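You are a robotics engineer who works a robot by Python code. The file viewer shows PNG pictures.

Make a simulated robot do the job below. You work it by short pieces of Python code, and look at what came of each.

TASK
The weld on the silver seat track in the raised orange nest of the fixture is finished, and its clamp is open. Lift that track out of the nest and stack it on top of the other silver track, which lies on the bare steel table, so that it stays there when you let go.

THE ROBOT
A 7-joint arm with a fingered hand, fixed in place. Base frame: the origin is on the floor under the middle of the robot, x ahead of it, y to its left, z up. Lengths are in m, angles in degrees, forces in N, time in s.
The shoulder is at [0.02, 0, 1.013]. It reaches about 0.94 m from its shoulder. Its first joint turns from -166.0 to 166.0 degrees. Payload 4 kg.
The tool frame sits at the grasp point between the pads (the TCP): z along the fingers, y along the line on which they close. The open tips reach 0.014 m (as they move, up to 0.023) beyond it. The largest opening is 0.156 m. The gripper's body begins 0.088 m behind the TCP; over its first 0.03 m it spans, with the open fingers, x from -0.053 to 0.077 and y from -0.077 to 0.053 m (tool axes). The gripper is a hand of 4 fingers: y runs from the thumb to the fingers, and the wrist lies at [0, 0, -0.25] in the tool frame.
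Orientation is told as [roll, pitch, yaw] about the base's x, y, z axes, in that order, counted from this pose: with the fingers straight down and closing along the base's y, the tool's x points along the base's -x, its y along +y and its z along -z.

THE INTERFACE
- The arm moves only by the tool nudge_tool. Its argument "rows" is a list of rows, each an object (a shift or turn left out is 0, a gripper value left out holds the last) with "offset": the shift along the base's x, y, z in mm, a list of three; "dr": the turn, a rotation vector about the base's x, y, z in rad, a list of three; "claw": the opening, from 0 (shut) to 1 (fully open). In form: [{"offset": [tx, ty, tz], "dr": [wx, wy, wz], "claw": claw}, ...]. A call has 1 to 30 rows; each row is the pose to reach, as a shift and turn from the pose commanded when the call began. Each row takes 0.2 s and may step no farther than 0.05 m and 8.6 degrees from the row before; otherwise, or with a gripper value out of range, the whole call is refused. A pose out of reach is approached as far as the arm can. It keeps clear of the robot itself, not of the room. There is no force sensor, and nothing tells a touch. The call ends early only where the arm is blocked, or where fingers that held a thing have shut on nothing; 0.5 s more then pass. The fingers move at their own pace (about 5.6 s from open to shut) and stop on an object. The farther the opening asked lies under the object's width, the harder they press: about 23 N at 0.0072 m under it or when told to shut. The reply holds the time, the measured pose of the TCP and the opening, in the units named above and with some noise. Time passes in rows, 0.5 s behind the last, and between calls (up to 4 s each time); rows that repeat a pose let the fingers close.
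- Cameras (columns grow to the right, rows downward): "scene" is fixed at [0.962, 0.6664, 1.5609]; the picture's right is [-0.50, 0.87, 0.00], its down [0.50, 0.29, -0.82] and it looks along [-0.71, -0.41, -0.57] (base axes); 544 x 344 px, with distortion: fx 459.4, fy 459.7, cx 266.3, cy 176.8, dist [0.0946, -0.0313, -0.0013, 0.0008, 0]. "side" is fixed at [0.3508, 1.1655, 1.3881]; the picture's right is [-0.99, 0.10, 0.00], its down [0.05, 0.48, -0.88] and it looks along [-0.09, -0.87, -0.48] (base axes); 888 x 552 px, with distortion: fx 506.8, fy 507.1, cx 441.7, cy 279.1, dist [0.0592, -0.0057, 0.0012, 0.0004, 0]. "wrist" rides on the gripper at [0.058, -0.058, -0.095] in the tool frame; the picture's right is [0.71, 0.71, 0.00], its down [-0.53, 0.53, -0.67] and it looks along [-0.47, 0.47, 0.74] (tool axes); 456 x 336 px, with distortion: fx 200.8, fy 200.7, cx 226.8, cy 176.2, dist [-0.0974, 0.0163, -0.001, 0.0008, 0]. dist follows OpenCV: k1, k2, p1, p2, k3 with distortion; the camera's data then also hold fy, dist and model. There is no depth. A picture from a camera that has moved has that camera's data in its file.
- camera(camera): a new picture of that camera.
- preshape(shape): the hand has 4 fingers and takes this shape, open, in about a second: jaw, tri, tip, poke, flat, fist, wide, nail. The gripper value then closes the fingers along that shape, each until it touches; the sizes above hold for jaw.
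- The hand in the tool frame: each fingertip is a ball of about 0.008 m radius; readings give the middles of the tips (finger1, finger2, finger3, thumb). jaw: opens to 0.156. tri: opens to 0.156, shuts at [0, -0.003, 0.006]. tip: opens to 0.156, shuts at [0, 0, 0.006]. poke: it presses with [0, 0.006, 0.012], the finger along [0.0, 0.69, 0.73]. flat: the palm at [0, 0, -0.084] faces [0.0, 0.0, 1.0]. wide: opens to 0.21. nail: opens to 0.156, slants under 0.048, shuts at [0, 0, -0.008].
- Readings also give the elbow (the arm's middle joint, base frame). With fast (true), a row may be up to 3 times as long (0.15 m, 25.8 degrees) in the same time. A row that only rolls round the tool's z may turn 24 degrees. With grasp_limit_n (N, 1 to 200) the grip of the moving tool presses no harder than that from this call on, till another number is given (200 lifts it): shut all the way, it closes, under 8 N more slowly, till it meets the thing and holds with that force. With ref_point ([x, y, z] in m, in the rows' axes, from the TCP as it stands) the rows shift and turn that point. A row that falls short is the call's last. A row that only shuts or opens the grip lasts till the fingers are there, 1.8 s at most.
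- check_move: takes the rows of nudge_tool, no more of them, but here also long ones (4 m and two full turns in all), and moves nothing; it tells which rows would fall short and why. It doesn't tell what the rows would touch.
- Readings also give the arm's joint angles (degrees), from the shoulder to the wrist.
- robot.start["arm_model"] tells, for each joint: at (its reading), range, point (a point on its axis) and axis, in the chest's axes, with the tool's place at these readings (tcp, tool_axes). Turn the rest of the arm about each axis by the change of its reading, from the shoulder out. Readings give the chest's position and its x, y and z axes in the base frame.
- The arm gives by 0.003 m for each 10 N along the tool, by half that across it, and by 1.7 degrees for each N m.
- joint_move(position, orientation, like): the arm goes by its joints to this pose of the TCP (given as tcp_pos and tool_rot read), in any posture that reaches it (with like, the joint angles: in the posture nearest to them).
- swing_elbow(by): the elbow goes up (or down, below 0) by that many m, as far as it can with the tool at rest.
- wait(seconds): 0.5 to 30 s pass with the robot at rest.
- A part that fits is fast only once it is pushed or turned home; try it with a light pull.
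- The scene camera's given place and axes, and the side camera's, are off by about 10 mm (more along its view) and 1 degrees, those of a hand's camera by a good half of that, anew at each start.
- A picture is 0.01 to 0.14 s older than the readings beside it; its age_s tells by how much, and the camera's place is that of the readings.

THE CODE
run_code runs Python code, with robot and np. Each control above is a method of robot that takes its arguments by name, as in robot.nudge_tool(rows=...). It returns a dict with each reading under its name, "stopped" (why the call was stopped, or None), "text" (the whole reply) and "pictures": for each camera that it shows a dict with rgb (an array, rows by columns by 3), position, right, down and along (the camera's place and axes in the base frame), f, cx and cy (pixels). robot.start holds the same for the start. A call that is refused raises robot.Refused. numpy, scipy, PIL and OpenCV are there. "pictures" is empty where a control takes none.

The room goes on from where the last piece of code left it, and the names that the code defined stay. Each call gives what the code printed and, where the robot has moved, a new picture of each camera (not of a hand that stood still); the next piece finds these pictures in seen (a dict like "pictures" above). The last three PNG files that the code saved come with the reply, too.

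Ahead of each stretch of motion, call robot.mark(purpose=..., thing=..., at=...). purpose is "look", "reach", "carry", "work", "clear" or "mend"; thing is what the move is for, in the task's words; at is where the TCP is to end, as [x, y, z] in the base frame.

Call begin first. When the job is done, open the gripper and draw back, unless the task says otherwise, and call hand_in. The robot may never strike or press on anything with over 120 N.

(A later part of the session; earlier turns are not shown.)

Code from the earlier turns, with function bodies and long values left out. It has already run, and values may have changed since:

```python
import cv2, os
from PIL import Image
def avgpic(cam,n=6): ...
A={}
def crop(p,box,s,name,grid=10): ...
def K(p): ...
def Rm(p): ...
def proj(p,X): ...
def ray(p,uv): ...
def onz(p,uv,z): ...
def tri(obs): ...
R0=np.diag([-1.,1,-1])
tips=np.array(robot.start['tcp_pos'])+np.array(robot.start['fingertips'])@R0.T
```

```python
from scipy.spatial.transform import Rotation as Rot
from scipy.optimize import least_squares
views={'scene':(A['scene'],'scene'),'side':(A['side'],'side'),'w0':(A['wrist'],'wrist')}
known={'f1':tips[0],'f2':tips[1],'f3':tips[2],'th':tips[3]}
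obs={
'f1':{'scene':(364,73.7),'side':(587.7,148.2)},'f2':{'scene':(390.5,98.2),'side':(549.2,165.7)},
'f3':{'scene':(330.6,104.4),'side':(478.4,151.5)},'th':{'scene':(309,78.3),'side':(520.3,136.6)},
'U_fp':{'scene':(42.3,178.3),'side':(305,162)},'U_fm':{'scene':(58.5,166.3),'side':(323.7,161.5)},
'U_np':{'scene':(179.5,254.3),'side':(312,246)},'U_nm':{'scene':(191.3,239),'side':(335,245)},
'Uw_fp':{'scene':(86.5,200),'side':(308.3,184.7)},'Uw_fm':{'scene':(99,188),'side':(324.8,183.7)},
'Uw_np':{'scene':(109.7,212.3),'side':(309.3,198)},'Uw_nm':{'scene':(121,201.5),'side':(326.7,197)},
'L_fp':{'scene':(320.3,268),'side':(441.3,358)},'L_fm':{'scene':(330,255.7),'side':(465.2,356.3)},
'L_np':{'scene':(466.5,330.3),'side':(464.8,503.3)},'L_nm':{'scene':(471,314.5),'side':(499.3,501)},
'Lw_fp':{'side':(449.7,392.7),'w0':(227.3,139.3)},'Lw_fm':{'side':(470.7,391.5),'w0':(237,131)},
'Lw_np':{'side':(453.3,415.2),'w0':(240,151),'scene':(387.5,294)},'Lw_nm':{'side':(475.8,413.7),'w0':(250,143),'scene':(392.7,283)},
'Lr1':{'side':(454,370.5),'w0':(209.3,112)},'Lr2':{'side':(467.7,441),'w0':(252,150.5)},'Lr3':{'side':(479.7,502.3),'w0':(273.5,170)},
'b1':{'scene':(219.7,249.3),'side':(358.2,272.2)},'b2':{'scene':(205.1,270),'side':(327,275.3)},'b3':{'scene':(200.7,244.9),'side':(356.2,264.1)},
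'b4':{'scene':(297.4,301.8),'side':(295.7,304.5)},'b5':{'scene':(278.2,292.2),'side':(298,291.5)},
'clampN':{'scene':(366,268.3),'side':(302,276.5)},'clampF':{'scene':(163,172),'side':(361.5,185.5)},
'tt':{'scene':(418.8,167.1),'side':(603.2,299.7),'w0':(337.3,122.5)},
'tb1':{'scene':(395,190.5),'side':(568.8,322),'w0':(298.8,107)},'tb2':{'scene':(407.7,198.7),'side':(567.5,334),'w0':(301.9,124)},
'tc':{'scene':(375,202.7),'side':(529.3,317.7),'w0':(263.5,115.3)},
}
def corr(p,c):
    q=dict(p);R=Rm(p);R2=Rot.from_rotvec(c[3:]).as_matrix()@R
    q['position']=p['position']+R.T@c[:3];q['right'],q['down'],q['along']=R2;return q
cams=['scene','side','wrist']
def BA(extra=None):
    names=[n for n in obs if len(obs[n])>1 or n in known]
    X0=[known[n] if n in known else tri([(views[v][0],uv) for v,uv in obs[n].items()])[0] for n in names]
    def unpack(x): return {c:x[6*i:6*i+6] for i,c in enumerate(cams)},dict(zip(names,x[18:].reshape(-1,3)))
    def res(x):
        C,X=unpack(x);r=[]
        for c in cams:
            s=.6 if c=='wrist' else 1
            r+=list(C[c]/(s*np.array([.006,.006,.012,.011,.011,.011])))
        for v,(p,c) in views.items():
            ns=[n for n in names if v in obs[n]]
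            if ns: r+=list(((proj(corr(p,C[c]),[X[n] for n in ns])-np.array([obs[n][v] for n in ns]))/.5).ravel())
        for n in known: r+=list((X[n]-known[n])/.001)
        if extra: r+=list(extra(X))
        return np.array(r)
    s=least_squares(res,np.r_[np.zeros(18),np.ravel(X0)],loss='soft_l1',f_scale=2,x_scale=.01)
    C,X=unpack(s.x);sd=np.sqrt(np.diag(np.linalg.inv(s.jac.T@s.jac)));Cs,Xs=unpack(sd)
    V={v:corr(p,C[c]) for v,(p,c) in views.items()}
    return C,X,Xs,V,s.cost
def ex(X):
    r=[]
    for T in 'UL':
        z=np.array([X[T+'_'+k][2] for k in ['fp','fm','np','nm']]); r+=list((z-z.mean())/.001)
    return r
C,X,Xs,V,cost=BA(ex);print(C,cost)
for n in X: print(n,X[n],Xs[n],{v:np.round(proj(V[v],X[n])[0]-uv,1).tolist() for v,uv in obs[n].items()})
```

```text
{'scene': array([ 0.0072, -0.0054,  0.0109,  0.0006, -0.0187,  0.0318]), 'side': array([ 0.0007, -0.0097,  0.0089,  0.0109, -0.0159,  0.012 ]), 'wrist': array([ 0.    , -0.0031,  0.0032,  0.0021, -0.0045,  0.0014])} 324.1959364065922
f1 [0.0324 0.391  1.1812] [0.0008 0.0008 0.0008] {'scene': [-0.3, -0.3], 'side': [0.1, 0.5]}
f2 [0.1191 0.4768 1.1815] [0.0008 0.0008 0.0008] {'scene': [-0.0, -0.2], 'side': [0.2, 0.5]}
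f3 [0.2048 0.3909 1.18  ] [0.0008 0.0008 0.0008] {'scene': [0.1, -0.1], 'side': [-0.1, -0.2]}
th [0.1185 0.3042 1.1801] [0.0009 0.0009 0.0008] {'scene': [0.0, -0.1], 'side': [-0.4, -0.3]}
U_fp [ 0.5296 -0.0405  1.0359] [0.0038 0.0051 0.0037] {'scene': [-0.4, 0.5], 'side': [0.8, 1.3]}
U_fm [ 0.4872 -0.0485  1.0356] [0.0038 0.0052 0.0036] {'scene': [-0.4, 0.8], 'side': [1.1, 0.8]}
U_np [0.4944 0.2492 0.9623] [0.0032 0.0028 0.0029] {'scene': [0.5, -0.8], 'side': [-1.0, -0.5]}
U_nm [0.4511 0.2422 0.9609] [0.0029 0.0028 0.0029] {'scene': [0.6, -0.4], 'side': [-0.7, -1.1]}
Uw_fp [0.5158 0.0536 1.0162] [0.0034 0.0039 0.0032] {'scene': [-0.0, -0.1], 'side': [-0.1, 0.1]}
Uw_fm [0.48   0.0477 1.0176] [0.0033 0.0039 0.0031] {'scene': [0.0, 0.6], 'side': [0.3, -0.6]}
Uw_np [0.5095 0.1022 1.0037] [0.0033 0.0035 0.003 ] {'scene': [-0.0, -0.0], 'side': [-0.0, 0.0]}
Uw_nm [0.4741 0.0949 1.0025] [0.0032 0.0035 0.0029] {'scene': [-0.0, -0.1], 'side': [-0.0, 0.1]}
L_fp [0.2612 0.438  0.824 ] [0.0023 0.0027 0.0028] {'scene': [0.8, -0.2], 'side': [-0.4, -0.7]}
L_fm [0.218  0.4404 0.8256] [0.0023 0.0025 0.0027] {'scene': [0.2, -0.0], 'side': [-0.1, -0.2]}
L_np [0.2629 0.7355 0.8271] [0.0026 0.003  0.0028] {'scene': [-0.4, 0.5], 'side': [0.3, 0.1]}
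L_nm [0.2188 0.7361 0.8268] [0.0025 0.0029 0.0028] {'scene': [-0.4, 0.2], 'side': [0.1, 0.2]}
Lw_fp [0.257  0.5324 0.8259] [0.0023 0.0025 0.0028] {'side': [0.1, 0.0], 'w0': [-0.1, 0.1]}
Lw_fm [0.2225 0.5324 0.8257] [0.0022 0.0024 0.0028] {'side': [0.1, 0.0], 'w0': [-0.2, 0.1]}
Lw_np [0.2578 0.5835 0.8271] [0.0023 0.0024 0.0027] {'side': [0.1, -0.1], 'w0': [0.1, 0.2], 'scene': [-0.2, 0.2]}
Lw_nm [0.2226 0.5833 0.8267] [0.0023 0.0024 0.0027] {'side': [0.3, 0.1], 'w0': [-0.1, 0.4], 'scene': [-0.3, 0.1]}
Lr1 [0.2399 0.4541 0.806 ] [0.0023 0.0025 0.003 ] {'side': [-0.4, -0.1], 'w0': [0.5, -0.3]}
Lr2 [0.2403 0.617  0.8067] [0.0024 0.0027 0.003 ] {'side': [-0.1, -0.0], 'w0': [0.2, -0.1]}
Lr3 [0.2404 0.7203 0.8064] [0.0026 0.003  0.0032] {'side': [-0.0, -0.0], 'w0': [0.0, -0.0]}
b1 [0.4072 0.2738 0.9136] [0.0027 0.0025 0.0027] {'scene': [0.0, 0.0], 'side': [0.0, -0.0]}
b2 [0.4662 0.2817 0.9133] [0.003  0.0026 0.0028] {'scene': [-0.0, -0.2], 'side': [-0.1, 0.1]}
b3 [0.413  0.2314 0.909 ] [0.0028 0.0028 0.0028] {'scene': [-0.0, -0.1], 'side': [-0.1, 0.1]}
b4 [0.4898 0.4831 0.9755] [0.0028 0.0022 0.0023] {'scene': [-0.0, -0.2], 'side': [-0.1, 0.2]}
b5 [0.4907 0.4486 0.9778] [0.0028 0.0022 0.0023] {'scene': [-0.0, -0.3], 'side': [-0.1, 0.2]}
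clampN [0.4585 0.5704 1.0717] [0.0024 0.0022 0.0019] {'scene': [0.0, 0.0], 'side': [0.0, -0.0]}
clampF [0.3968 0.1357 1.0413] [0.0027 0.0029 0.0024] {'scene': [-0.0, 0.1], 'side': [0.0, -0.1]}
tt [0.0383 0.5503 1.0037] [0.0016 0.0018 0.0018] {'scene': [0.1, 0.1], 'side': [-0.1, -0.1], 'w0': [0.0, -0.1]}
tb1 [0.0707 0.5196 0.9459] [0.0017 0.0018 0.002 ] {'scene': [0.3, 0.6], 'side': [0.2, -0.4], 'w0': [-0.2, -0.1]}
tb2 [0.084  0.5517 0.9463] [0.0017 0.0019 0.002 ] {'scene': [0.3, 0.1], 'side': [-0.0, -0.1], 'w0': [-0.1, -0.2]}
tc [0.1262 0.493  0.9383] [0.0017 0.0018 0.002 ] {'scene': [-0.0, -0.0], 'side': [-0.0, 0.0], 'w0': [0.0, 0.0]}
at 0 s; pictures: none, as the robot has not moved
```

```python
def ex(X):
    r=[]
    for T in 'L':
        z=np.array([X[T+'_'+k][2] for k in ['fp','fm','np','nm']]); r+=list((z-z.mean())/.001)
    return r
C,X,Xs,V,cost=BA(ex);print(C,cost)
for n in X: print(n,X[n],Xs[n],{v:np.round(proj(V[v],X[n])[0]-uv,1).tolist() for v,uv in obs[n].items()})
for T in 'UL':
    f=(X[T+'_fp']+X[T+'_fm'])/2;n=(X[T+'_np']+X[T+'_nm'])/2;d=n-f
    w=(X[T+'_fp']-X[T+'_fm']+X[T+'_np']-X[T+'_nm'])/2
    print(T,(f+n)/2,np.linalg.norm(d),np.degrees(np.arctan2(-d[0],d[1])),np.degrees(np.arcsin(d[2]/np.linalg.norm(d))),w,np.linalg.norm(w))
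    u=d/np.linalg.norm(d)
    print([ (X[T+'w_'+k]-(f+n)/2)@u for k in ['fp','fm','np','nm']])
```

```text
{'scene': array([ 0.0047, -0.0057,  0.0008,  0.0003, -0.0166,  0.0184]), 'side': array([ 0.0044,  0.0033,  0.0027, -0.0046, -0.0072,  0.0034]), 'wrist': array([-0.0021, -0.0025,  0.0006,  0.0002,  0.001 ,  0.0036])} 13.60119023385668
f1 [0.032  0.3914 1.1809] [0.0008 0.0009 0.0008] {'scene': [-0.3, -0.3], 'side': [-0.0, 0.3]}
f2 [0.1188 0.4773 1.1805] [0.0008 0.0008 0.0007] {'scene': [-0.1, -0.3], 'side': [0.1, 0.2]}
f3 [0.2052 0.3904 1.1804] [0.0008 0.0009 0.0007] {'scene': [0.3, -0.1], 'side': [0.1, -0.0]}
th [0.1186 0.3037 1.1812] [0.0008 0.0009 0.0007] {'scene': [0.1, 0.0], 'side': [-0.3, 0.0]}
U_fp [ 0.5374 -0.0384  1.0504] [0.0035 0.0046 0.0032] {'scene': [0.0, -0.2], 'side': [-0.1, 0.3]}
U_fm [ 0.495  -0.0462  1.0497] [0.0034 0.0046 0.0031] {'scene': [-0.0, 0.1], 'side': [0.1, -0.2]}
U_np [0.4999 0.2426 0.9633] [0.0029 0.0025 0.0026] {'scene': [-0.0, -0.3], 'side': [-0.2, 0.3]}
U_nm [0.4561 0.2357 0.9614] [0.0027 0.0025 0.0025] {'scene': [0.0, 0.2], 'side': [0.1, -0.2]}
Uw_fp [0.5223 0.0506 1.0249] [0.0033 0.0037 0.0029] {'scene': [-0.0, -0.1], 'side': [-0.1, 0.1]}
Uw_fm [0.4862 0.0448 1.026 ] [0.0031 0.0037 0.0029] {'scene': [0.0, 0.6], 'side': [0.3, -0.6]}
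Uw_np [0.516  0.0988 1.0112] [0.0031 0.0034 0.0028] {'scene': [-0.0, -0.0], 'side': [-0.0, 0.0]}
Uw_nm [0.4803 0.0915 1.0098] [0.003  0.0034 0.0027] {'scene': [-0.0, -0.1], 'side': [-0.0, 0.1]}
L_fp [0.2656 0.4327 0.8201] [0.0022 0.0023 0.0026] {'scene': [0.3, -0.0], 'side': [-0.1, -0.4]}
L_fm [0.2219 0.4355 0.8214] [0.0022 0.0023 0.0026] {'scene': [-0.3, 0.1], 'side': [0.2, 0.2]}
L_np [0.2673 0.7346 0.8209] [0.0025 0.0028 0.0026] {'scene': [-0.1, -0.0], 'side': [-0.0, 0.1]}
L_nm [0.223  0.7355 0.8207] [0.0024 0.0027 0.0026] {'scene': [-0.0, -0.3], 'side': [-0.1, 0.1]}
Lw_fp [0.2616 0.5295 0.8223] [0.0022 0.0023 0.0027] {'side': [0.1, 0.0], 'w0': [-0.2, 0.1]}
Lw_fm [0.2268 0.5295 0.8219] [0.0021 0.0023 0.0027] {'side': [0.2, 0.0], 'w0': [-0.2, 0.1]}
Lw_np [0.2624 0.5809 0.8227] [0.0022 0.0022 0.0026] {'side': [0.0, -0.0], 'w0': [0.0, 0.0], 'scene': [-0.0, 0.1]}
Lw_nm [0.2269 0.5809 0.8222] [0.0021 0.0022 0.0026] {'side': [0.2, 0.1], 'w0': [-0.2, 0.3], 'scene': [-0.2, -0.1]}
Lr1 [0.2445 0.4498 0.8031] [0.0022 0.0023 0.0029] {'side': [-0.2, -0.1], 'w0': [0.3, -0.2]}
Lr2 [0.2448 0.6151 0.8022] [0.0023 0.0025 0.0029] {'side': [-0.1, -0.0], 'w0': [0.2, -0.1]}
Lr3 [0.2448 0.7198 0.8011] [0.0025 0.0029 0.0031] {'side': [-0.1, -0.0], 'w0': [0.1, -0.1]}
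b1 [0.4131 0.2693 0.9161] [0.0026 0.0024 0.0026] {'scene': [0.0, 0.1], 'side': [0.0, -0.1]}
b2 [0.4727 0.2771 0.916 ] [0.0028 0.0025 0.0027] {'scene': [-0.0, -0.0], 'side': [-0.0, 0.0]}
b3 [0.4191 0.2269 0.9125] [0.0027 0.0027 0.0027] {'scene': [-0.0, -0.0], 'side': [-0.0, 0.0]}
b4 [0.4956 0.4796 0.9746] [0.0027 0.0021 0.0022] {'scene': [-0.0, -0.1], 'side': [-0.0, 0.1]}
b5 [0.4966 0.4449 0.9776] [0.0027 0.0021 0.0022] {'scene': [-0.0, -0.1], 'side': [-0.1, 0.1]}
clampN [0.4628 0.5688 1.0697] [0.0024 0.0021 0.0018] {'scene': [0.0, 0.1], 'side': [0.0, -0.1]}
clampF [0.4018 0.1326 1.0472] [0.0026 0.0028 0.0023] {'scene': [-0.0, 0.0], 'side': [0.0, -0.0]}
tt [0.0396 0.5504 0.9997] [0.0016 0.0017 0.0017] {'scene': [0.1, 0.1], 'side': [-0.0, -0.1], 'w0': [0.0, -0.1]}
tb1 [0.0727 0.5184 0.942 ] [0.0016 0.0017 0.0019] {'scene': [0.2, 0.6], 'side': [0.2, -0.4], 'w0': [-0.2, -0.1]}
tb2 [0.0861 0.551  0.9421] [0.0016 0.0018 0.0019] {'scene': [0.3, 0.1], 'side': [-0.1, -0.1], 'w0': [-0.1, -0.2]}
tc [0.1287 0.4911 0.935 ] [0.0016 0.0017 0.0019] {'scene': [-0.1, -0.0], 'side': [-0.0, 0.0], 'w0': [0.1, 0.0]}
U [0.4971 0.0984 1.0062] 0.29725079108349234 7.727487356056553 -17.160046847477048 [0.0431 0.0074 0.0013] 0.04373806634785992
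[np.float64(-0.053963245667401606), np.float64(-0.05521351063340752), np.float64(-0.0035120111102733415), np.float64(-0.005420690165591498)]
L [0.2444 0.5846 0.8208] 0.3009436201542288 -0.2699545425874518 0.003267839633395198 [ 0.044  -0.0018 -0.0006] 0.04403201061609436
[np.float64(-0.05504057046910881), np.float64(-0.0551725091809916), np.float64(-0.00357370322836937), np.float64(-0.003754427996337245)]
at 0 s; pictures: none, as the robot has not moved
```

```python
def frame(X,T):
    f=(X[T+'_fp']+X[T+'_fm'])/2;n=(X[T+'_np']+X[T+'_nm'])/2;u=(n-f)/np.linalg.norm(n-f)
    w=np.cross(u,[0,0,1]);w/=np.linalg.norm(w);return (f+n)/2,np.array([w,u,np.cross(w,u)]).T
cU,FU=frame(X,'U');cL,FL=frame(X,'L')
for nm,a,b in [('blk near',(133,204.7),(336.3,211.5)),('blk far',(122.5,200),(336,205)),('blk2',(152,215),(343.5,221.5)),('guideF',(71,202),(304.5,184)),('guideN',(155,248.5),(309,237.5)),('clamp',(163,172),(361.5,185.5)),('botcorner',(178,261),(313.5,253.5)),('stop',(179.5,258.5),(317.5,253))]:
    x,e=tri([(V['scene'],a),(V['side'],b)]);print(nm,x,FU.T@(x-cU),e)
# height of lower track from its near end face
for uv in [(466.5,514.7),(497.5,512.7)]:
    d=ray(V['side'],uv);o=V['side']['position'];print(o+d*(0.735-o[1])/d[1])
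x,e=tri([(V['side'],(447.5,359.5)),(V['w0'],(199.5,109.5))]);print('nozzle',x,e)
Rg=Rot.from_euler('z',-135,degrees=True).as_matrix()@R0   # tool in track frame
print(Rg@np.array([.058,-.058,-.095]))
from scipy.spatial.transform import Slerp
cur={'p':np.array(robot.start['tcp_pos']),'R':R0.copy()}
def row(p,R,claw=None):
    d={'offset':((np.array(p)-cur['p'])*1000).tolist(),'dr':Rot.from_matrix(R@cur['R'].T).as_rotvec().tolist()}
    if claw is not None:d['claw']=float(claw)
    return d
RU=FU@Rg;RL=FL@Rg
pg=cU+FU@[0,0,-.006]
print(robot.check_move(rows=[row(pg+FU[:,2]*.09,RU),row(pg,RU),row(pg+FU[:,2]*.1,RU),row([.27,.42,1.1],RL),row(cL+[0,0,.1],RL),row(cL+[0,0,.02],RL)])['text'])
```

```text
blk near [0.4595 0.0974 0.9832] [-0.0374  0.0106 -0.0208] [array([0.1, 2.7]), array([ 1.1, -2.2])]
blk far [0.4619 0.0733 0.9883] [-0.0382 -0.014  -0.0231] [array([0. , 2.1]), array([ 0.9, -1.7])]
blk2 [0.4456 0.1311 0.9681] [-0.0466  0.0488 -0.0248] [array([0. , 0.1]), array([ 0. , -0.1])]
guideF [0.5349 0.0228 1.0176] [ 0.0273 -0.0798 -0.0128] [array([ 0. , -0.2]), array([-0.1,  0.2])]
guideN [0.5109 0.1947 0.9617] [ 0.0266  0.1025 -0.015 ] [array([0. , 0.3]), array([ 0.1, -0.2])]
clamp [0.4018 0.1326 1.0472] [-0.0898  0.0325  0.0529] [array([-0.,  0.]), array([ 0., -0.])]
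botcorner [0.5    0.2373 0.9442] [ 0.0216  0.1494 -0.0187] [array([-0. , -0.5]), array([-0.3,  0.4])]
stop [0.4927 0.2349 0.9436] [ 0.0141  0.1483 -0.0198] [array([-0. , -0.7]), array([-0.3,  0.5])]
[0.2645 0.735  0.7996]
[0.2238 0.735  0.7982]
nozzle [0.2539 0.4264 0.8105] [array([-0.4, -0.2]), array([ 0.3, -0.1])]
[-0.     0.082  0.095]
every row is in reach
fingertips at the last pose, as now bent (base frame): [[0.306, 0.646, 0.835], [0.306, 0.524, 0.835], [0.184, 0.525, 0.835], [0.185, 0.646, 0.835]]
at 0 s; pictures: scene, wrist, side
```

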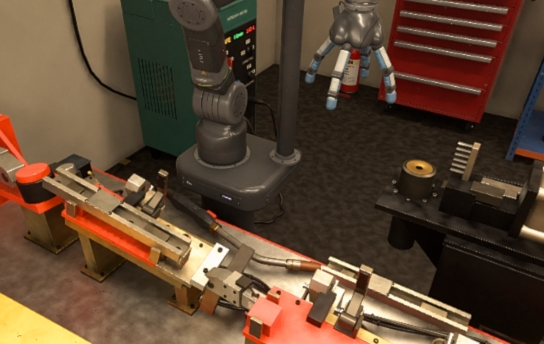

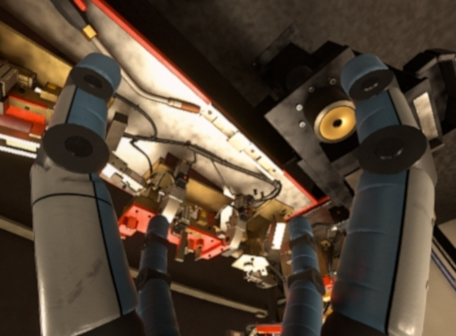

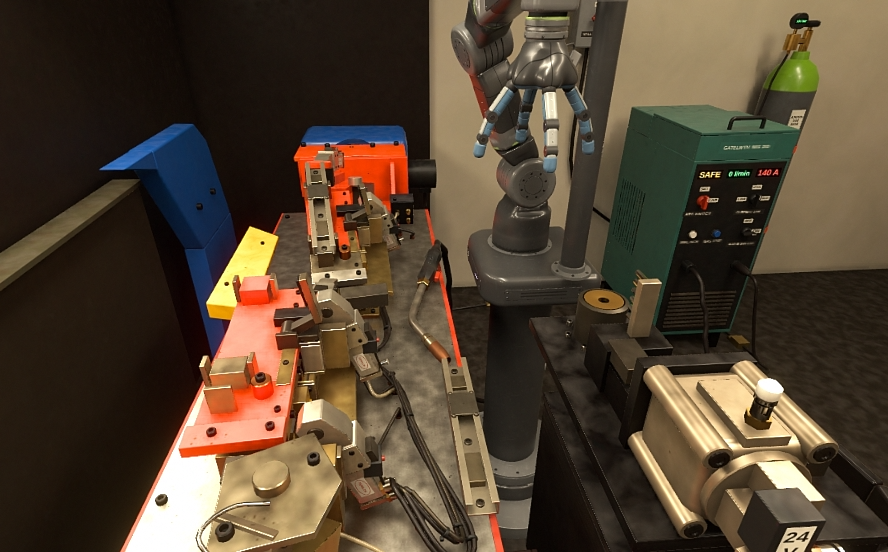

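```python
def ease(n,a=.25):
    t=(np.arange(n)+.5)/n;v=np.minimum(1,np.minimum(t,1-t)/a);return np.cumsum(v)/v.sum()
def bez(Pts,s):
    from math import comb
    Pts=np.array(Pts);n=len(Pts)-1;t=np.linspace(0,1,400)[:,None]
    c=sum(comb(n,i)*t**i*(1-t)**(n-i)*Pts[i] for i in range(n+1))
    L=np.r_[0,np.cumsum(np.linalg.norm(np.diff(c,axis=0),axis=1))]
    return np.array([np.interp(np.array(s)*L[-1],L,c[:,k]) for k in range(3)]).T
def run(poses,**kw):
    r=robot.nudge_tool(rows=[row(*q) for q in poses],**kw)
    cur['p']=np.array(poses[-1][0]);cur['R']=poses[-1][1];print(r['text']);return r
nU=FU[:,2];pre=pg+nU*.055
s=ease(24,.2);pts=bez([cur['p'],[.30,.33,1.19],pre+nU*.14,pre],s)
sl=Slerp([0,1],Rot.from_matrix([cur['R'],RU]))
poses=[(p,sl(min(1,t/.92)).as_matrix(),1-.43*min(1,t/.85)) for p,t in zip(pts,s)]
print(pts[-10:])
ck=robot.check_move(rows=[row(*q) for q in poses])['text'];print(ck)
if 'every row is in reach' in ck:
    robot.mark(purpose='reach',thing='silver seat track in the raised orange nest',at=pg.tolist())
    r1=run(poses)
```

```text
[[0.4086 0.2142 1.1604]
 [0.4278 0.1968 1.1519]
 [0.4458 0.1792 1.1414]
 [0.4622 0.1619 1.1283]
 [0.4763 0.1453 1.1119]
 [0.4866 0.1313 1.0933]
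 [0.492  0.1219 1.0766]
 [0.4943 0.1164 1.0637]
 [0.495  0.1136 1.0557]
 [0.4951 0.1127 1.053 ]]
every row is in reach
fingertips at the last pose, as now bent (base frame): [[0.549, 0.177, 1.03], [0.564, 0.062, 1.066], [0.444, 0.046, 1.066], [0.428, 0.161, 1.03]]
t: 5.2
tcp_pos: [0.4957, 0.1119, 1.0525]
tool_rot: [12.4, -12.4, -128.6]
width: 0.088
shape: jaw
fingertips: [[0.0516, 0.0008, 0.0061], [-0.0004, 0.0518, 0.0055], [-0.0515, -0.0002, 0.0059], [-0.0002, -0.052, 0.005]]
joint angles: [24.3, 32.2, 68.0, 80.7, 136.1, -96.5, -100.9]
elbow: [0.2048, -0.0438, 1.2811]
joints allow a turn about the tool's z of: [290.0, -80.0]
chest position: [0.0016, -0.0005, 1.0135]
chest axes: [[1.0, 0.0, 0.0], [0.0, 1.0, 0.0], [0.0, 0.0, 1.0]]
at 5 s; pictures: scene, wrist, side
```

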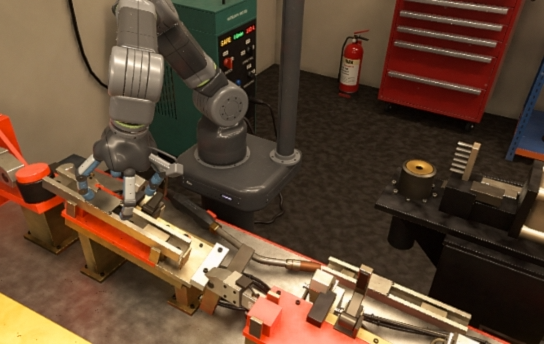

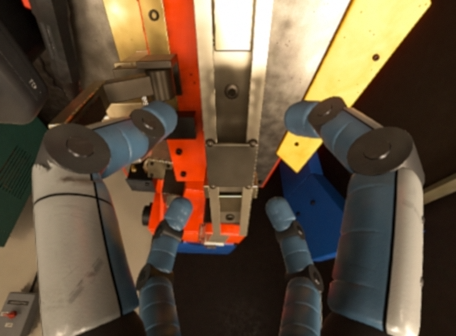

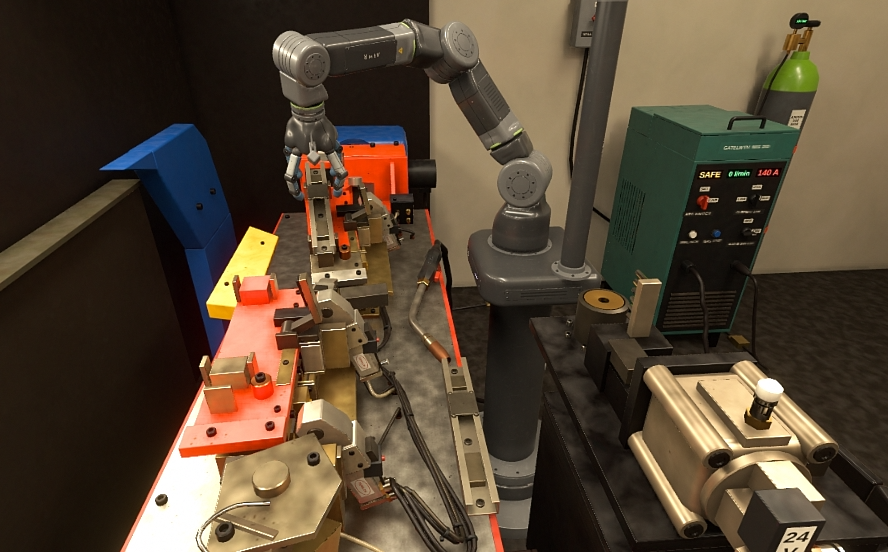

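```python
B={c:avgpic(c,3)[0] for c in cams}
def toolpose(r): return np.array(r['tcp_pos']),Rot.from_euler('xyz',r['tool_rot'],degrees=True).as_matrix()@R0
p1,R1=toolpose(r1);tips1=p1+np.array(r1['fingertips'])@R1.T
def overlay(p,cam,box,s,name,tracks=(),pts=()):
    crop(p,box,s,name);im=np.array(Image.open(name));q=corr(p,C[cam])
    def px(Xs): return ((proj(q,Xs)-box[:2]+.5)*s).astype(np.int32)
    for c,F in tracks:
        E=[]
        for x in(-.022,.022):
            E+=[((x,-.15,0),(x,.15,0))]+[((x,y,0),(x,y,-.022)) for y in(-.15,.15)]
        for y in(-.15,.15):E+=[((-.022,y,0),(.022,y,0)),((-.022,y,-.022),(.022,y,-.022))]
        for a,b in E:
            W=c+np.linspace(a,b,30)@F.T;Xc=(W-q['position'])@Rm(q).T
            W=W[(Xc[:,2]>0)&(np.linalg.norm(Xc[:,:2],axis=1)<1.6*Xc[:,2])]
            if len(W)>1:cv2.polylines(im,[px(W)],False,(0,255,0),1)
    for x in pts: cv2.circle(im,tuple(int(k) for k in px([x])[0]),3,(255,0,255),-1)
    Image.fromarray(im).save(name)
W=[X['Uw_'+k] for k in['fp','fm','np','nm']]
overlay(B['wrist'],'wrist',(110,0,330,260),5,'a.png',[(cU,FU)],list(tips1)+W)
overlay(B['side'],'side',(270,130,380,270),8,'b.png',[(cU,FU)],tips1)
overlay(B['scene'],'scene',(30,135,205,275),7,'c.png',[(cU,FU)],tips1)
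print(tips1)
```

```text
[[0.528  0.149  1.0358]
 [0.5367 0.0803 1.0582]
 [0.4644 0.0709 1.0579]
 [0.4546 0.1401 1.0369]]
at 5 s; pictures: a.png, b.png, c.png
```

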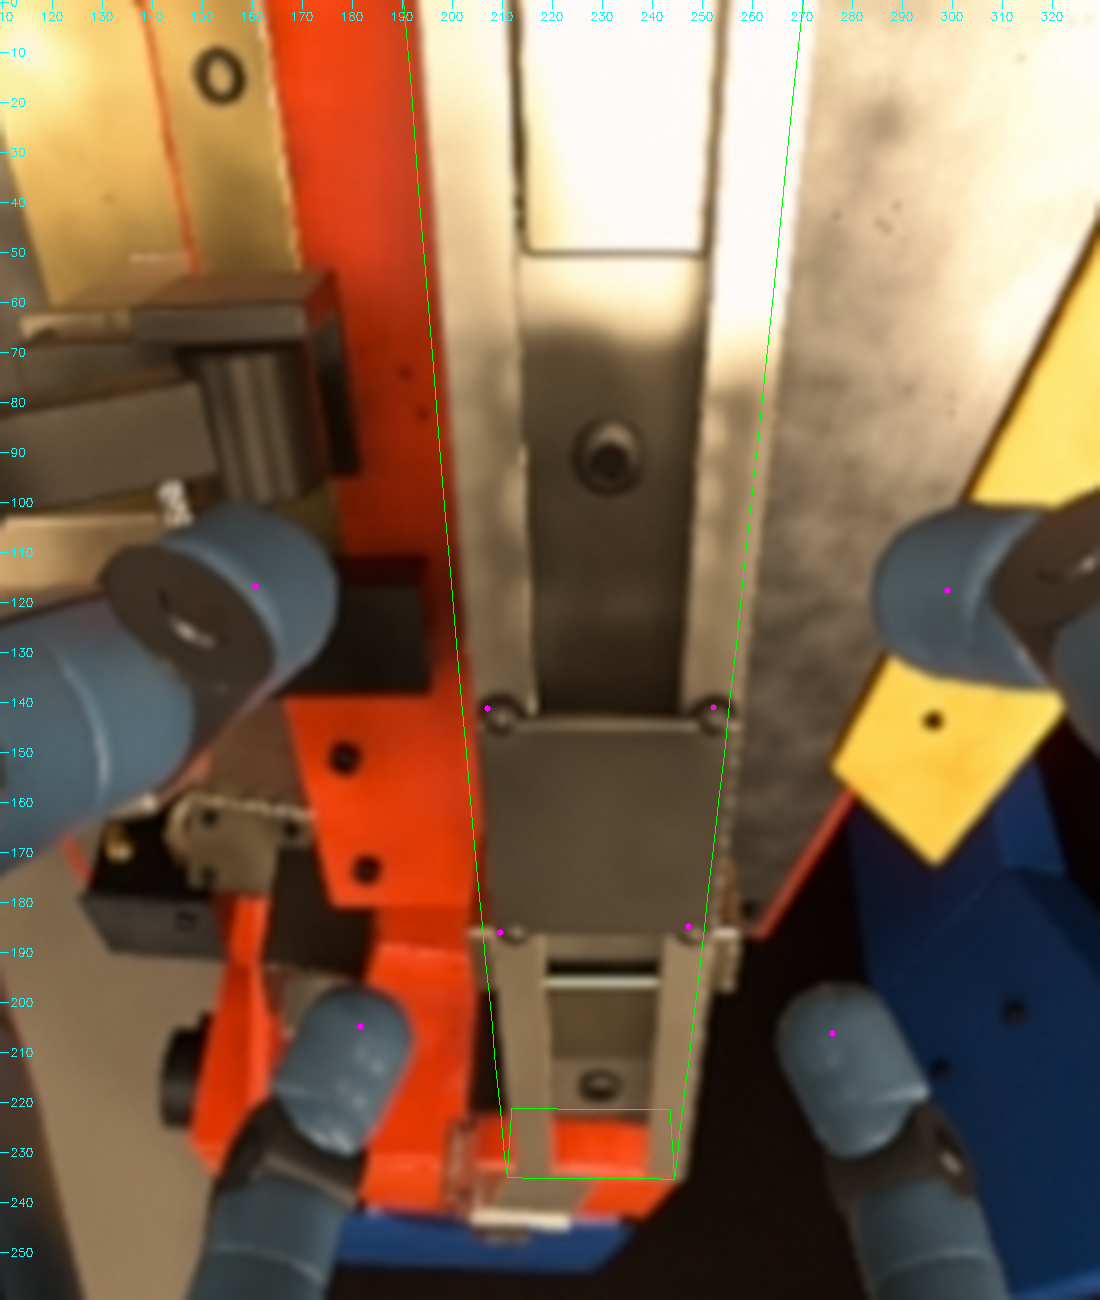

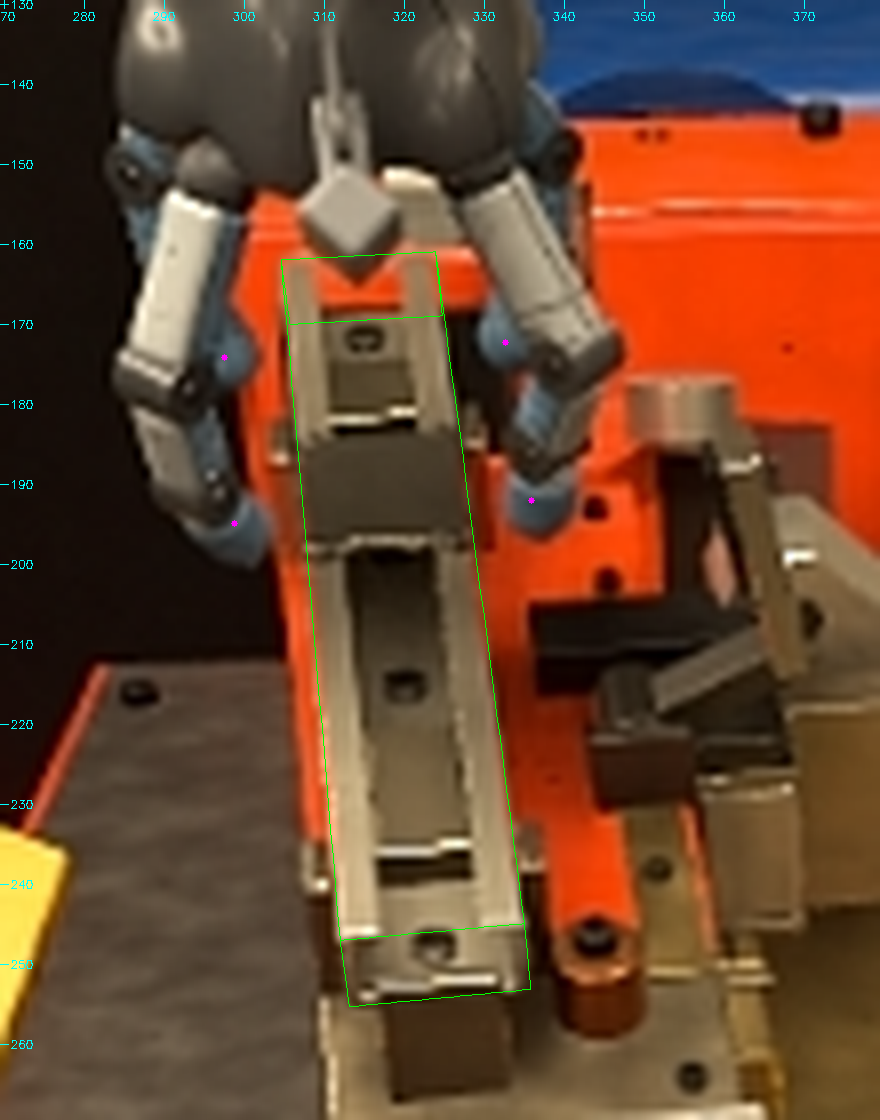

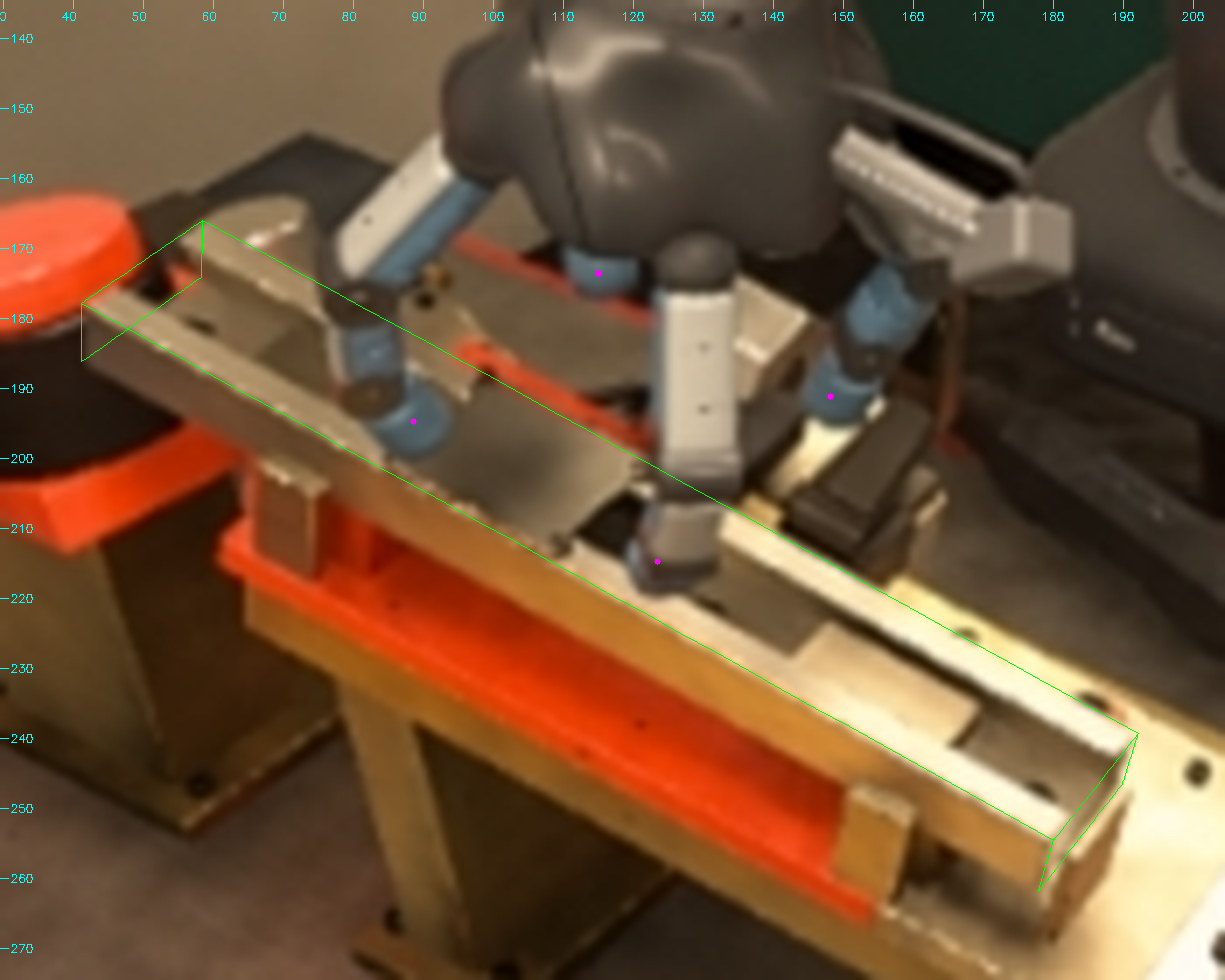

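```python
views['w1']=(B['wrist'],'wrist')
for n,uv in {'Uw_nm':(209.8,143),'Uw_np':(252.2,143),'Uw_fm':(212.4,186),'Uw_fp':(247.5,186),'U_fm':(212,235),'U_fp':(246.2,235.3)}.items(): obs[n]['w1']=uv
obs['Ur2']={'w1':(231.2,91.5),'side':(320.2,215)};obs['Ur1']={'w1':(229.5,216.7),'side':(315,171.7)}
obs['ob1']={'w1':(178.5,151.2),'side':(345.5,202)};obs['ob2']={'w1':(182.8,173.6),'side':(343.9,193)};obs['ob3']={'w1':(153.5,14.6),'side':(351.7,238)}
for i,(a,b) in enumerate([((123.3,215),(299,195.5)),((89,195),(297.5,174)),((115.2,172.8),(333.3,172.3)),((149,191),(337,192.3))]):
    known[f'g{i}']=tips1[i];obs[f'g{i}']={'scene':a,'side':b}
C,X,Xs,V,cost=BA(ex);print(C,cost)
cU2,FU2=frame(X,'U');cL,FL=frame(X,'L')
print(FU.T@(cU2-cU),np.degrees(Rot.from_matrix(FU.T@FU2).as_rotvec()),cL,FL)
for n in X:
    if n[0]=='U':print(n,FU2.T@(X[n]-cU2),{v:np.round(proj(V[v],X[n])[0]-uv,1).tolist() for v,uv in obs[n].items()})
    if n[0]=='L':print(n,FL.T@(X[n]-cL),Xs[n])
def onplane(p,uv,c,F,h=0):
    d=ray(p,uv);o=p['position'];t=((c-o)@F[:,2]+h)/(d@F[:,2]);return F.T@(o+t*d-c)
for uv in [(193.5,1),(273,1),(202,100),(262,100)]:print(onplane(V['w1'],uv,cU2,FU2))
for nm,a,b in [('blk',(194.5,117),(336.3,211.5)),('blk2',(171,61),(343.5,221.5)),('roller',(160,71),(348,217))]:
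    x,e=tri([(V['w1'],a),(V['side'],b)]);print(nm,FU2.T@(x-cU2),e)
```

```text
{'scene': array([ 0.0056, -0.0063, -0.0003,  0.001 , -0.0152,  0.018 ]), 'side': array([ 0.005 ,  0.0035,  0.0017, -0.0047, -0.0061,  0.0027]), 'wrist': array([-0.0028, -0.0033, -0.001 ,  0.0016,  0.0009,  0.0032])} 19.466301995462082
[ 0.0008 -0.0004  0.0003] [-0.1005 -0.0182  0.0587] [0.2447 0.5845 0.8202] [[ 1.      0.0041  0.    ]
 [-0.0041  1.      0.0002]
 [ 0.     -0.0002  1.    ]]
U_fp [ 0.0222 -0.1473  0.0011] {'scene': [0.0, -0.1], 'side': [-0.5, 0.2], 'w1': [-0.2, 0.0]}
U_fm [-0.0222 -0.1501 -0.0011] {'scene': [0.0, -0.0], 'side': [0.3, -0.3], 'w1': [0.2, -0.1]}
U_np [0.0222 0.1489 0.0011] {'scene': [-0.0, -0.3], 'side': [-0.1, 0.2]}
U_nm [-0.0222  0.1485 -0.0011] {'scene': [0.0, 0.2], 'side': [0.1, -0.2]}
Uw_fp [ 0.0176 -0.055   0.002 ] {'scene': [-0.1, -0.3], 'side': [0.3, 0.1], 'w1': [0.2, -0.1]}
Uw_fm [-0.0173 -0.0545  0.0032] {'scene': [0.1, 1.1], 'side': [-0.1, -0.3], 'w1': [-0.2, 0.2]}
Uw_np [ 0.0178 -0.0046  0.0031] {'scene': [-0.2, -0.2], 'side': [0.5, 0.0], 'w1': [0.2, -0.1]}
Uw_nm [-0.0171 -0.0054  0.0023] {'scene': [-0.1, 0.0], 'side': [-0.3, -0.0], 'w1': [-0.1, -0.0]}
L_fp [ 0.0219 -0.152  -0.0007] [0.0013 0.0015 0.0014]
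L_fm [-0.0219 -0.1494  0.0007] [0.0013 0.0015 0.0014]
L_np [0.0222 0.1503 0.0001] [0.0015 0.0013 0.0015]
L_nm [-0.0222  0.151  -0.0001] [0.0015 0.0013 0.0015]
Lw_fp [ 0.0175 -0.0553  0.0015] [0.0013 0.0016 0.0017]
Lw_fm [-0.0174 -0.0554  0.001 ] [0.0013 0.0016 0.0016]
Lw_np [ 0.018  -0.0036  0.0019] [0.0013 0.0012 0.0014]
Lw_nm [-0.0175 -0.0038  0.0014] [0.0013 0.0013 0.0014]
Lr1 [ 0.0007 -0.1354 -0.018 ] [0.0013 0.0017 0.0017]
Lr2 [ 0.0002  0.0306 -0.0186] [0.0014 0.0017 0.0018]
Lr3 [-0.0002  0.1356 -0.0194] [0.0015 0.0017 0.002 ]
Ur2 [ 0.0002  0.0297 -0.0179] {'w1': [-0.0, -0.0], 'side': [-0.0, 0.0]}
Ur1 [ 0.0005 -0.1161 -0.0058] {'w1': [0.1, 0.0], 'side': [0.2, 0.0]}
[-0.0218  0.0873 -0.    ]
[0.0224 0.0875 0.    ]
[-0.0209  0.0297  0.    ]
[0.0222 0.0299 0.    ]
blk [-0.0346 -0.0008 -0.0358] [array([-0.5,  0.1]), array([-0.2,  0.1])]
blk2 [-0.046   0.0511 -0.0237] [array([-0.8,  0.2]), array([-0.3,  0.1])]
roller [-0.0553  0.045  -0.018 ] [array([-2.4,  0.9]), array([-0.8,  0.4])]
at 5 s; pictures: none, as the robot has not moved
```

```python
cU,FU=cU2+FU2[:,0]*.0003,FU2;nU=FU[:,2];RU=FU@Rg
pg=cU+FU@[0,-.001,-.0065]
robot.mark(purpose='reach',thing='silver seat track in the raised orange nest',at=pg.tolist())
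p0=cur['p'].copy()
poses=[(p0+(pg-p0)*t,RU,.57) for t in ease(6,.35)]+[(pg,RU,.52),(pg,RU,.35)]
r2=run(poses)
B={c:avgpic(c,2)[0] for c in cams}
overlay(B['wrist'],'wrist',(80,0,380,280),4,'a.png',[(cU,FU)])
overlay(B['side'],'side',(270,130,380,270),8,'b.png',[(cU,FU)])
overlay(B['scene'],'scene',(30,135,205,275),7,'c.png',[(cU,FU)])
```

```text
t: 8.5
tcp_pos: [0.4992, 0.0959, 1.0007]
tool_rot: [12.5, -12.3, -128.4]
width: 0.0599
shape: jaw
fingertips: [[0.0333, 0.0067, 0.0039], [0.0061, 0.0323, 0.0033], [-0.0319, -0.006, 0.0045], [-0.0003, -0.0371, 0.0052]]
joint angles: [27.6, 33.6, 67.0, 88.2, 134.6, -89.2, -99.4]
elbow: [0.2061, -0.0604, 1.2779]
joints allow a turn about the tool's z of: [290.0, -80.0]
chest position: [0.0016, -0.0005, 1.0135]
chest axes: [[1.0, 0.0, 0.0], [0.0, 1.0, 0.0], [0.0, 0.0, 1.0]]
at 8 s; pictures: scene, wrist, side, a.png, b.png, c.png
```

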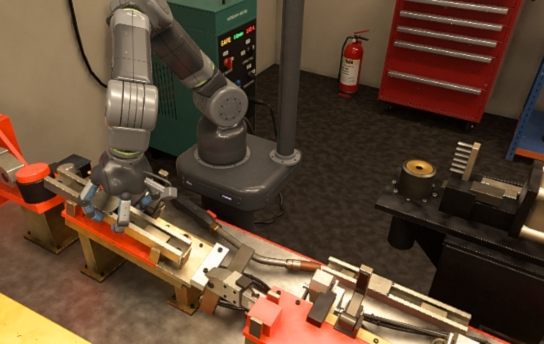

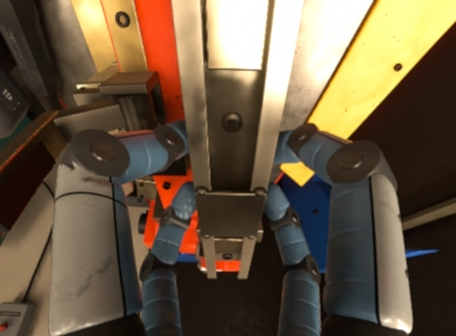

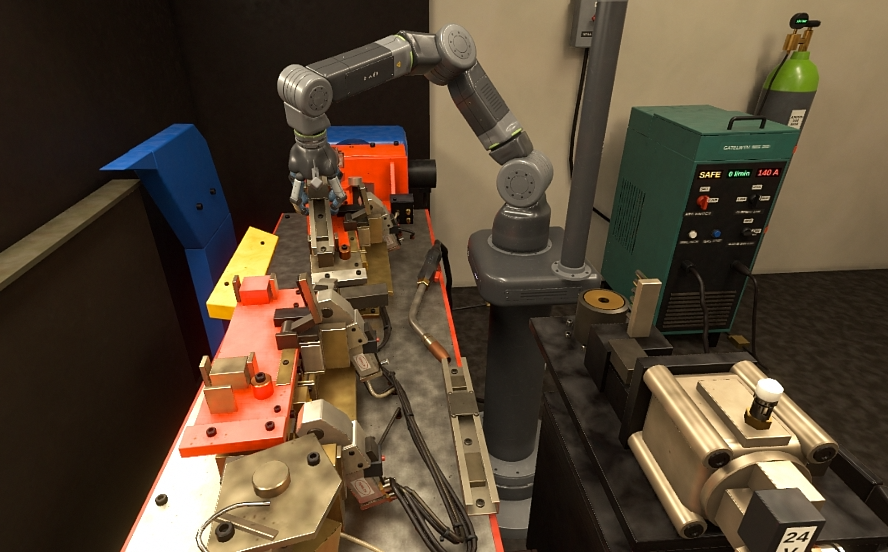

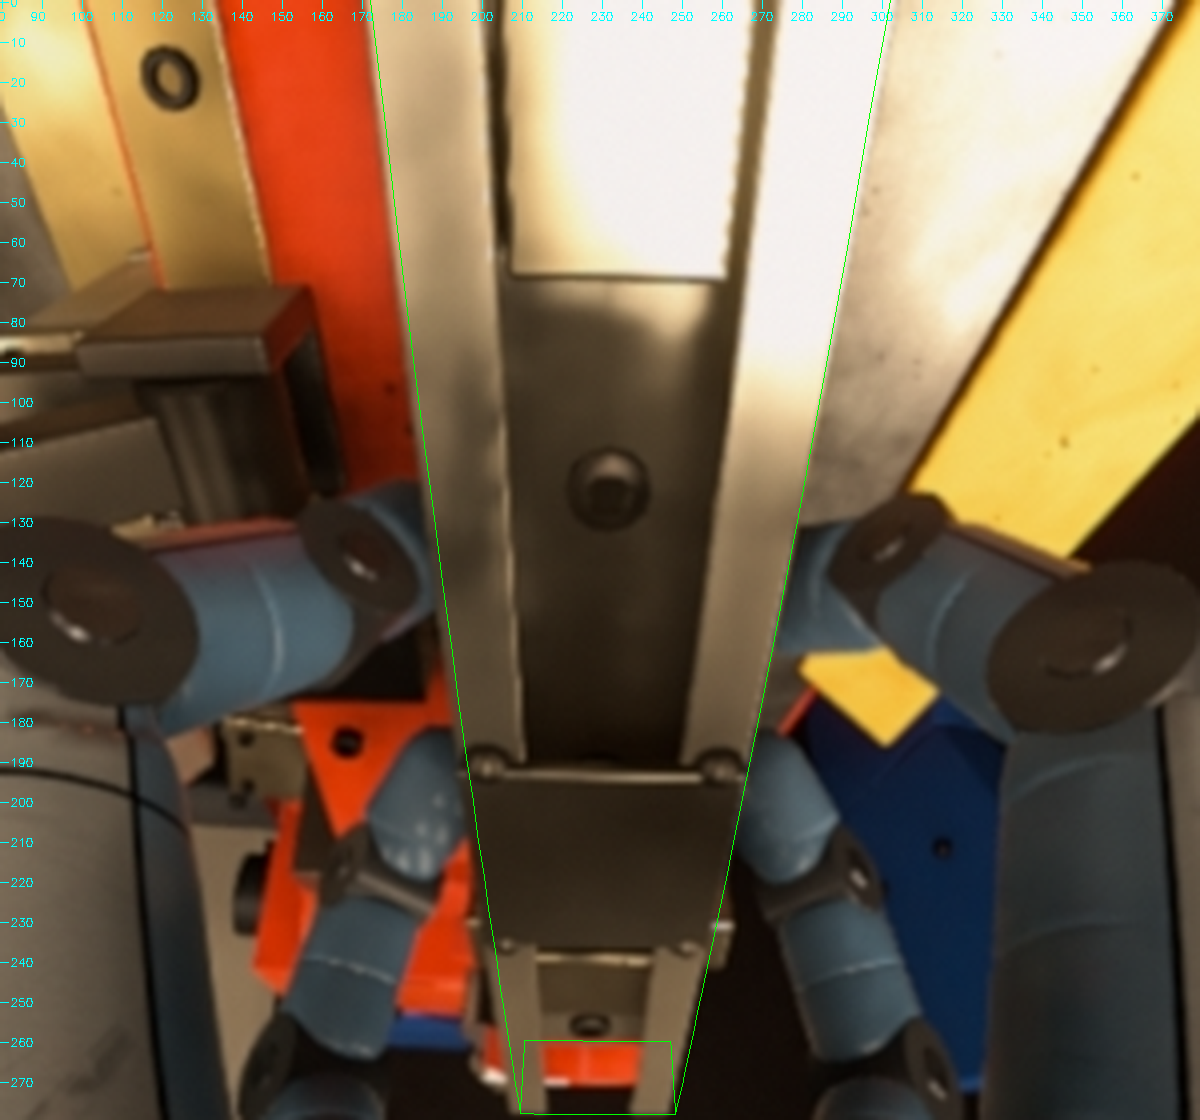

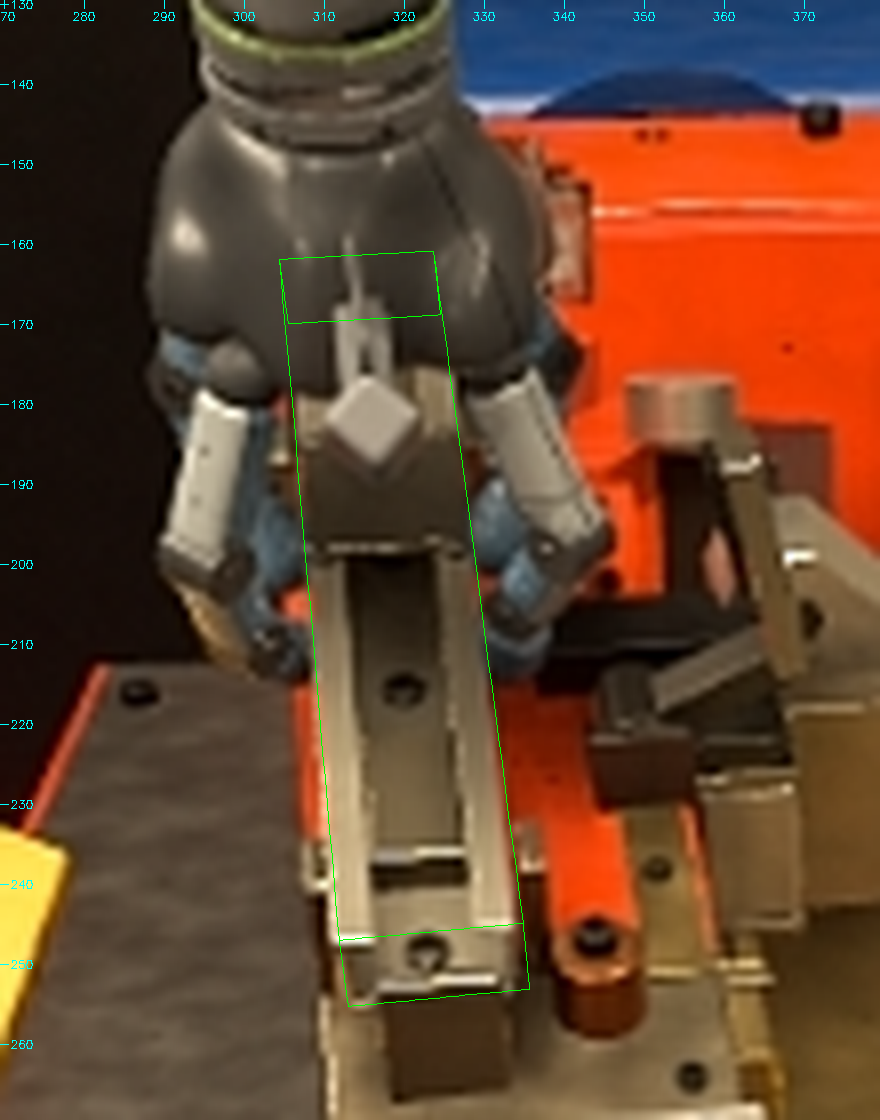

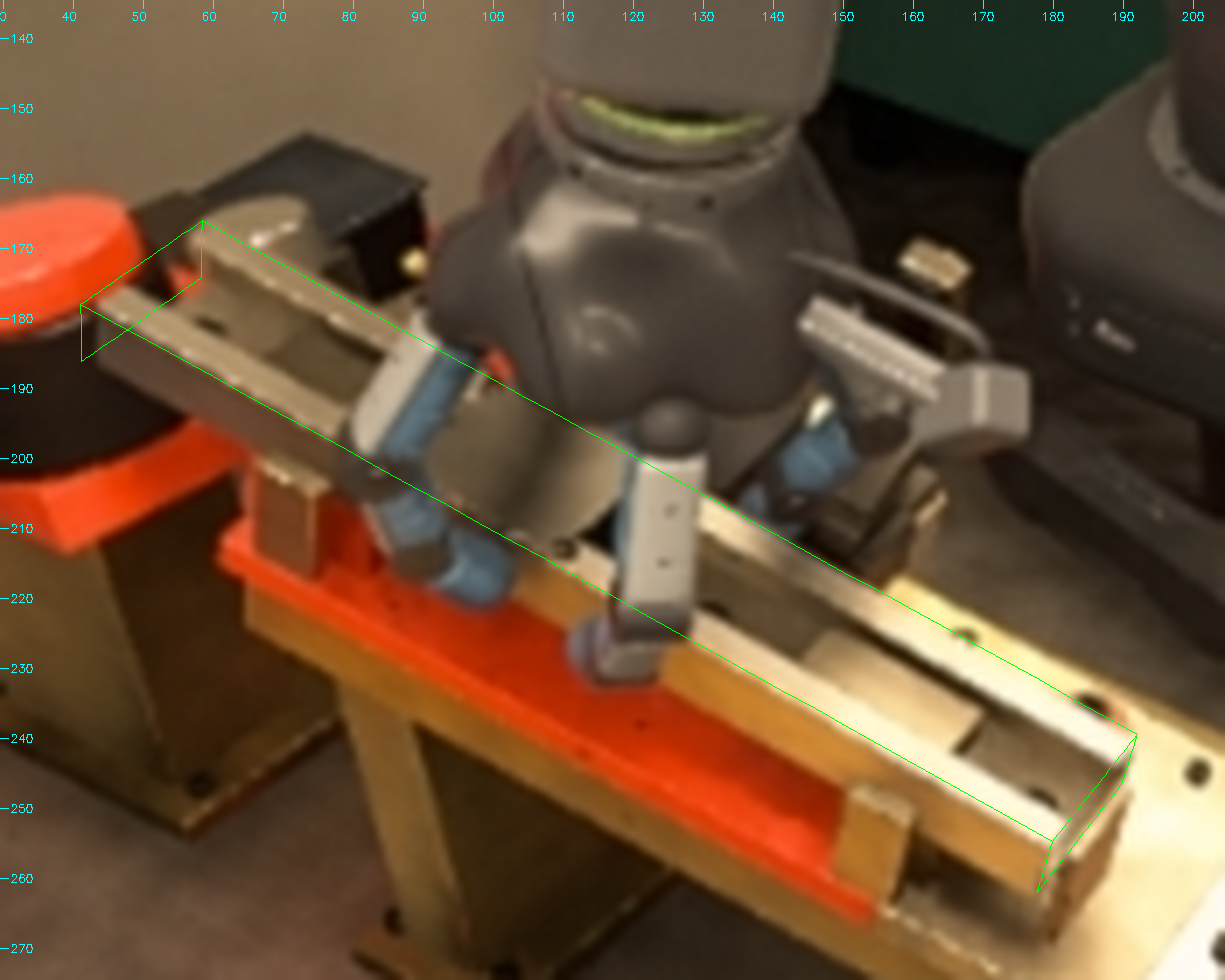

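```python
Bg=B
place=cL+[0,0,.018]
robot.mark(purpose='carry',thing='silver seat track from the orange nest',at=place.tolist())
p0=cur['p'].copy()
poses=[(p0+nU*.05*t,RU,.35) for t in ease(7,.4)]
r3=run(poses)
B={c:avgpic(c,2)[0] for c in cams}
c3=cU+nU*.05
overlay(B['wrist'],'wrist',(80,0,380,300),4,'a.png',[(c3,FU)])
overlay(B['side'],'side',(270,130,380,270),8,'b.png',[(c3,FU)])
overlay(B['scene'],'scene',(30,135,205,275),7,'c.png',[(c3,FU)])
```

```text
t: 10.3
tcp_pos: [0.4977, 0.1094, 1.0478]
tool_rot: [12.5, -12.3, -128.5]
width: 0.0599
shape: jaw
fingertips: [[0.0324, 0.005, 0.0058], [0.0055, 0.0334, 0.0051], [-0.0333, -0.0049, 0.0037], [-0.0003, -0.0371, 0.0052]]
joint angles: [24.7, 32.3, 68.0, 81.3, 135.9, -95.9, -101.0]
elbow: [0.2043, -0.0453, 1.2814]
joints allow a turn about the tool's z of: [290.0, -80.0]
chest position: [0.0017, -0.0005, 1.0135]
chest axes: [[1.0, 0.0, -0.0001], [0.0, 1.0, 0.0], [0.0001, 0.0, 1.0]]
at 10 s; pictures: scene, wrist, side, a.png, b.png, c.png
```

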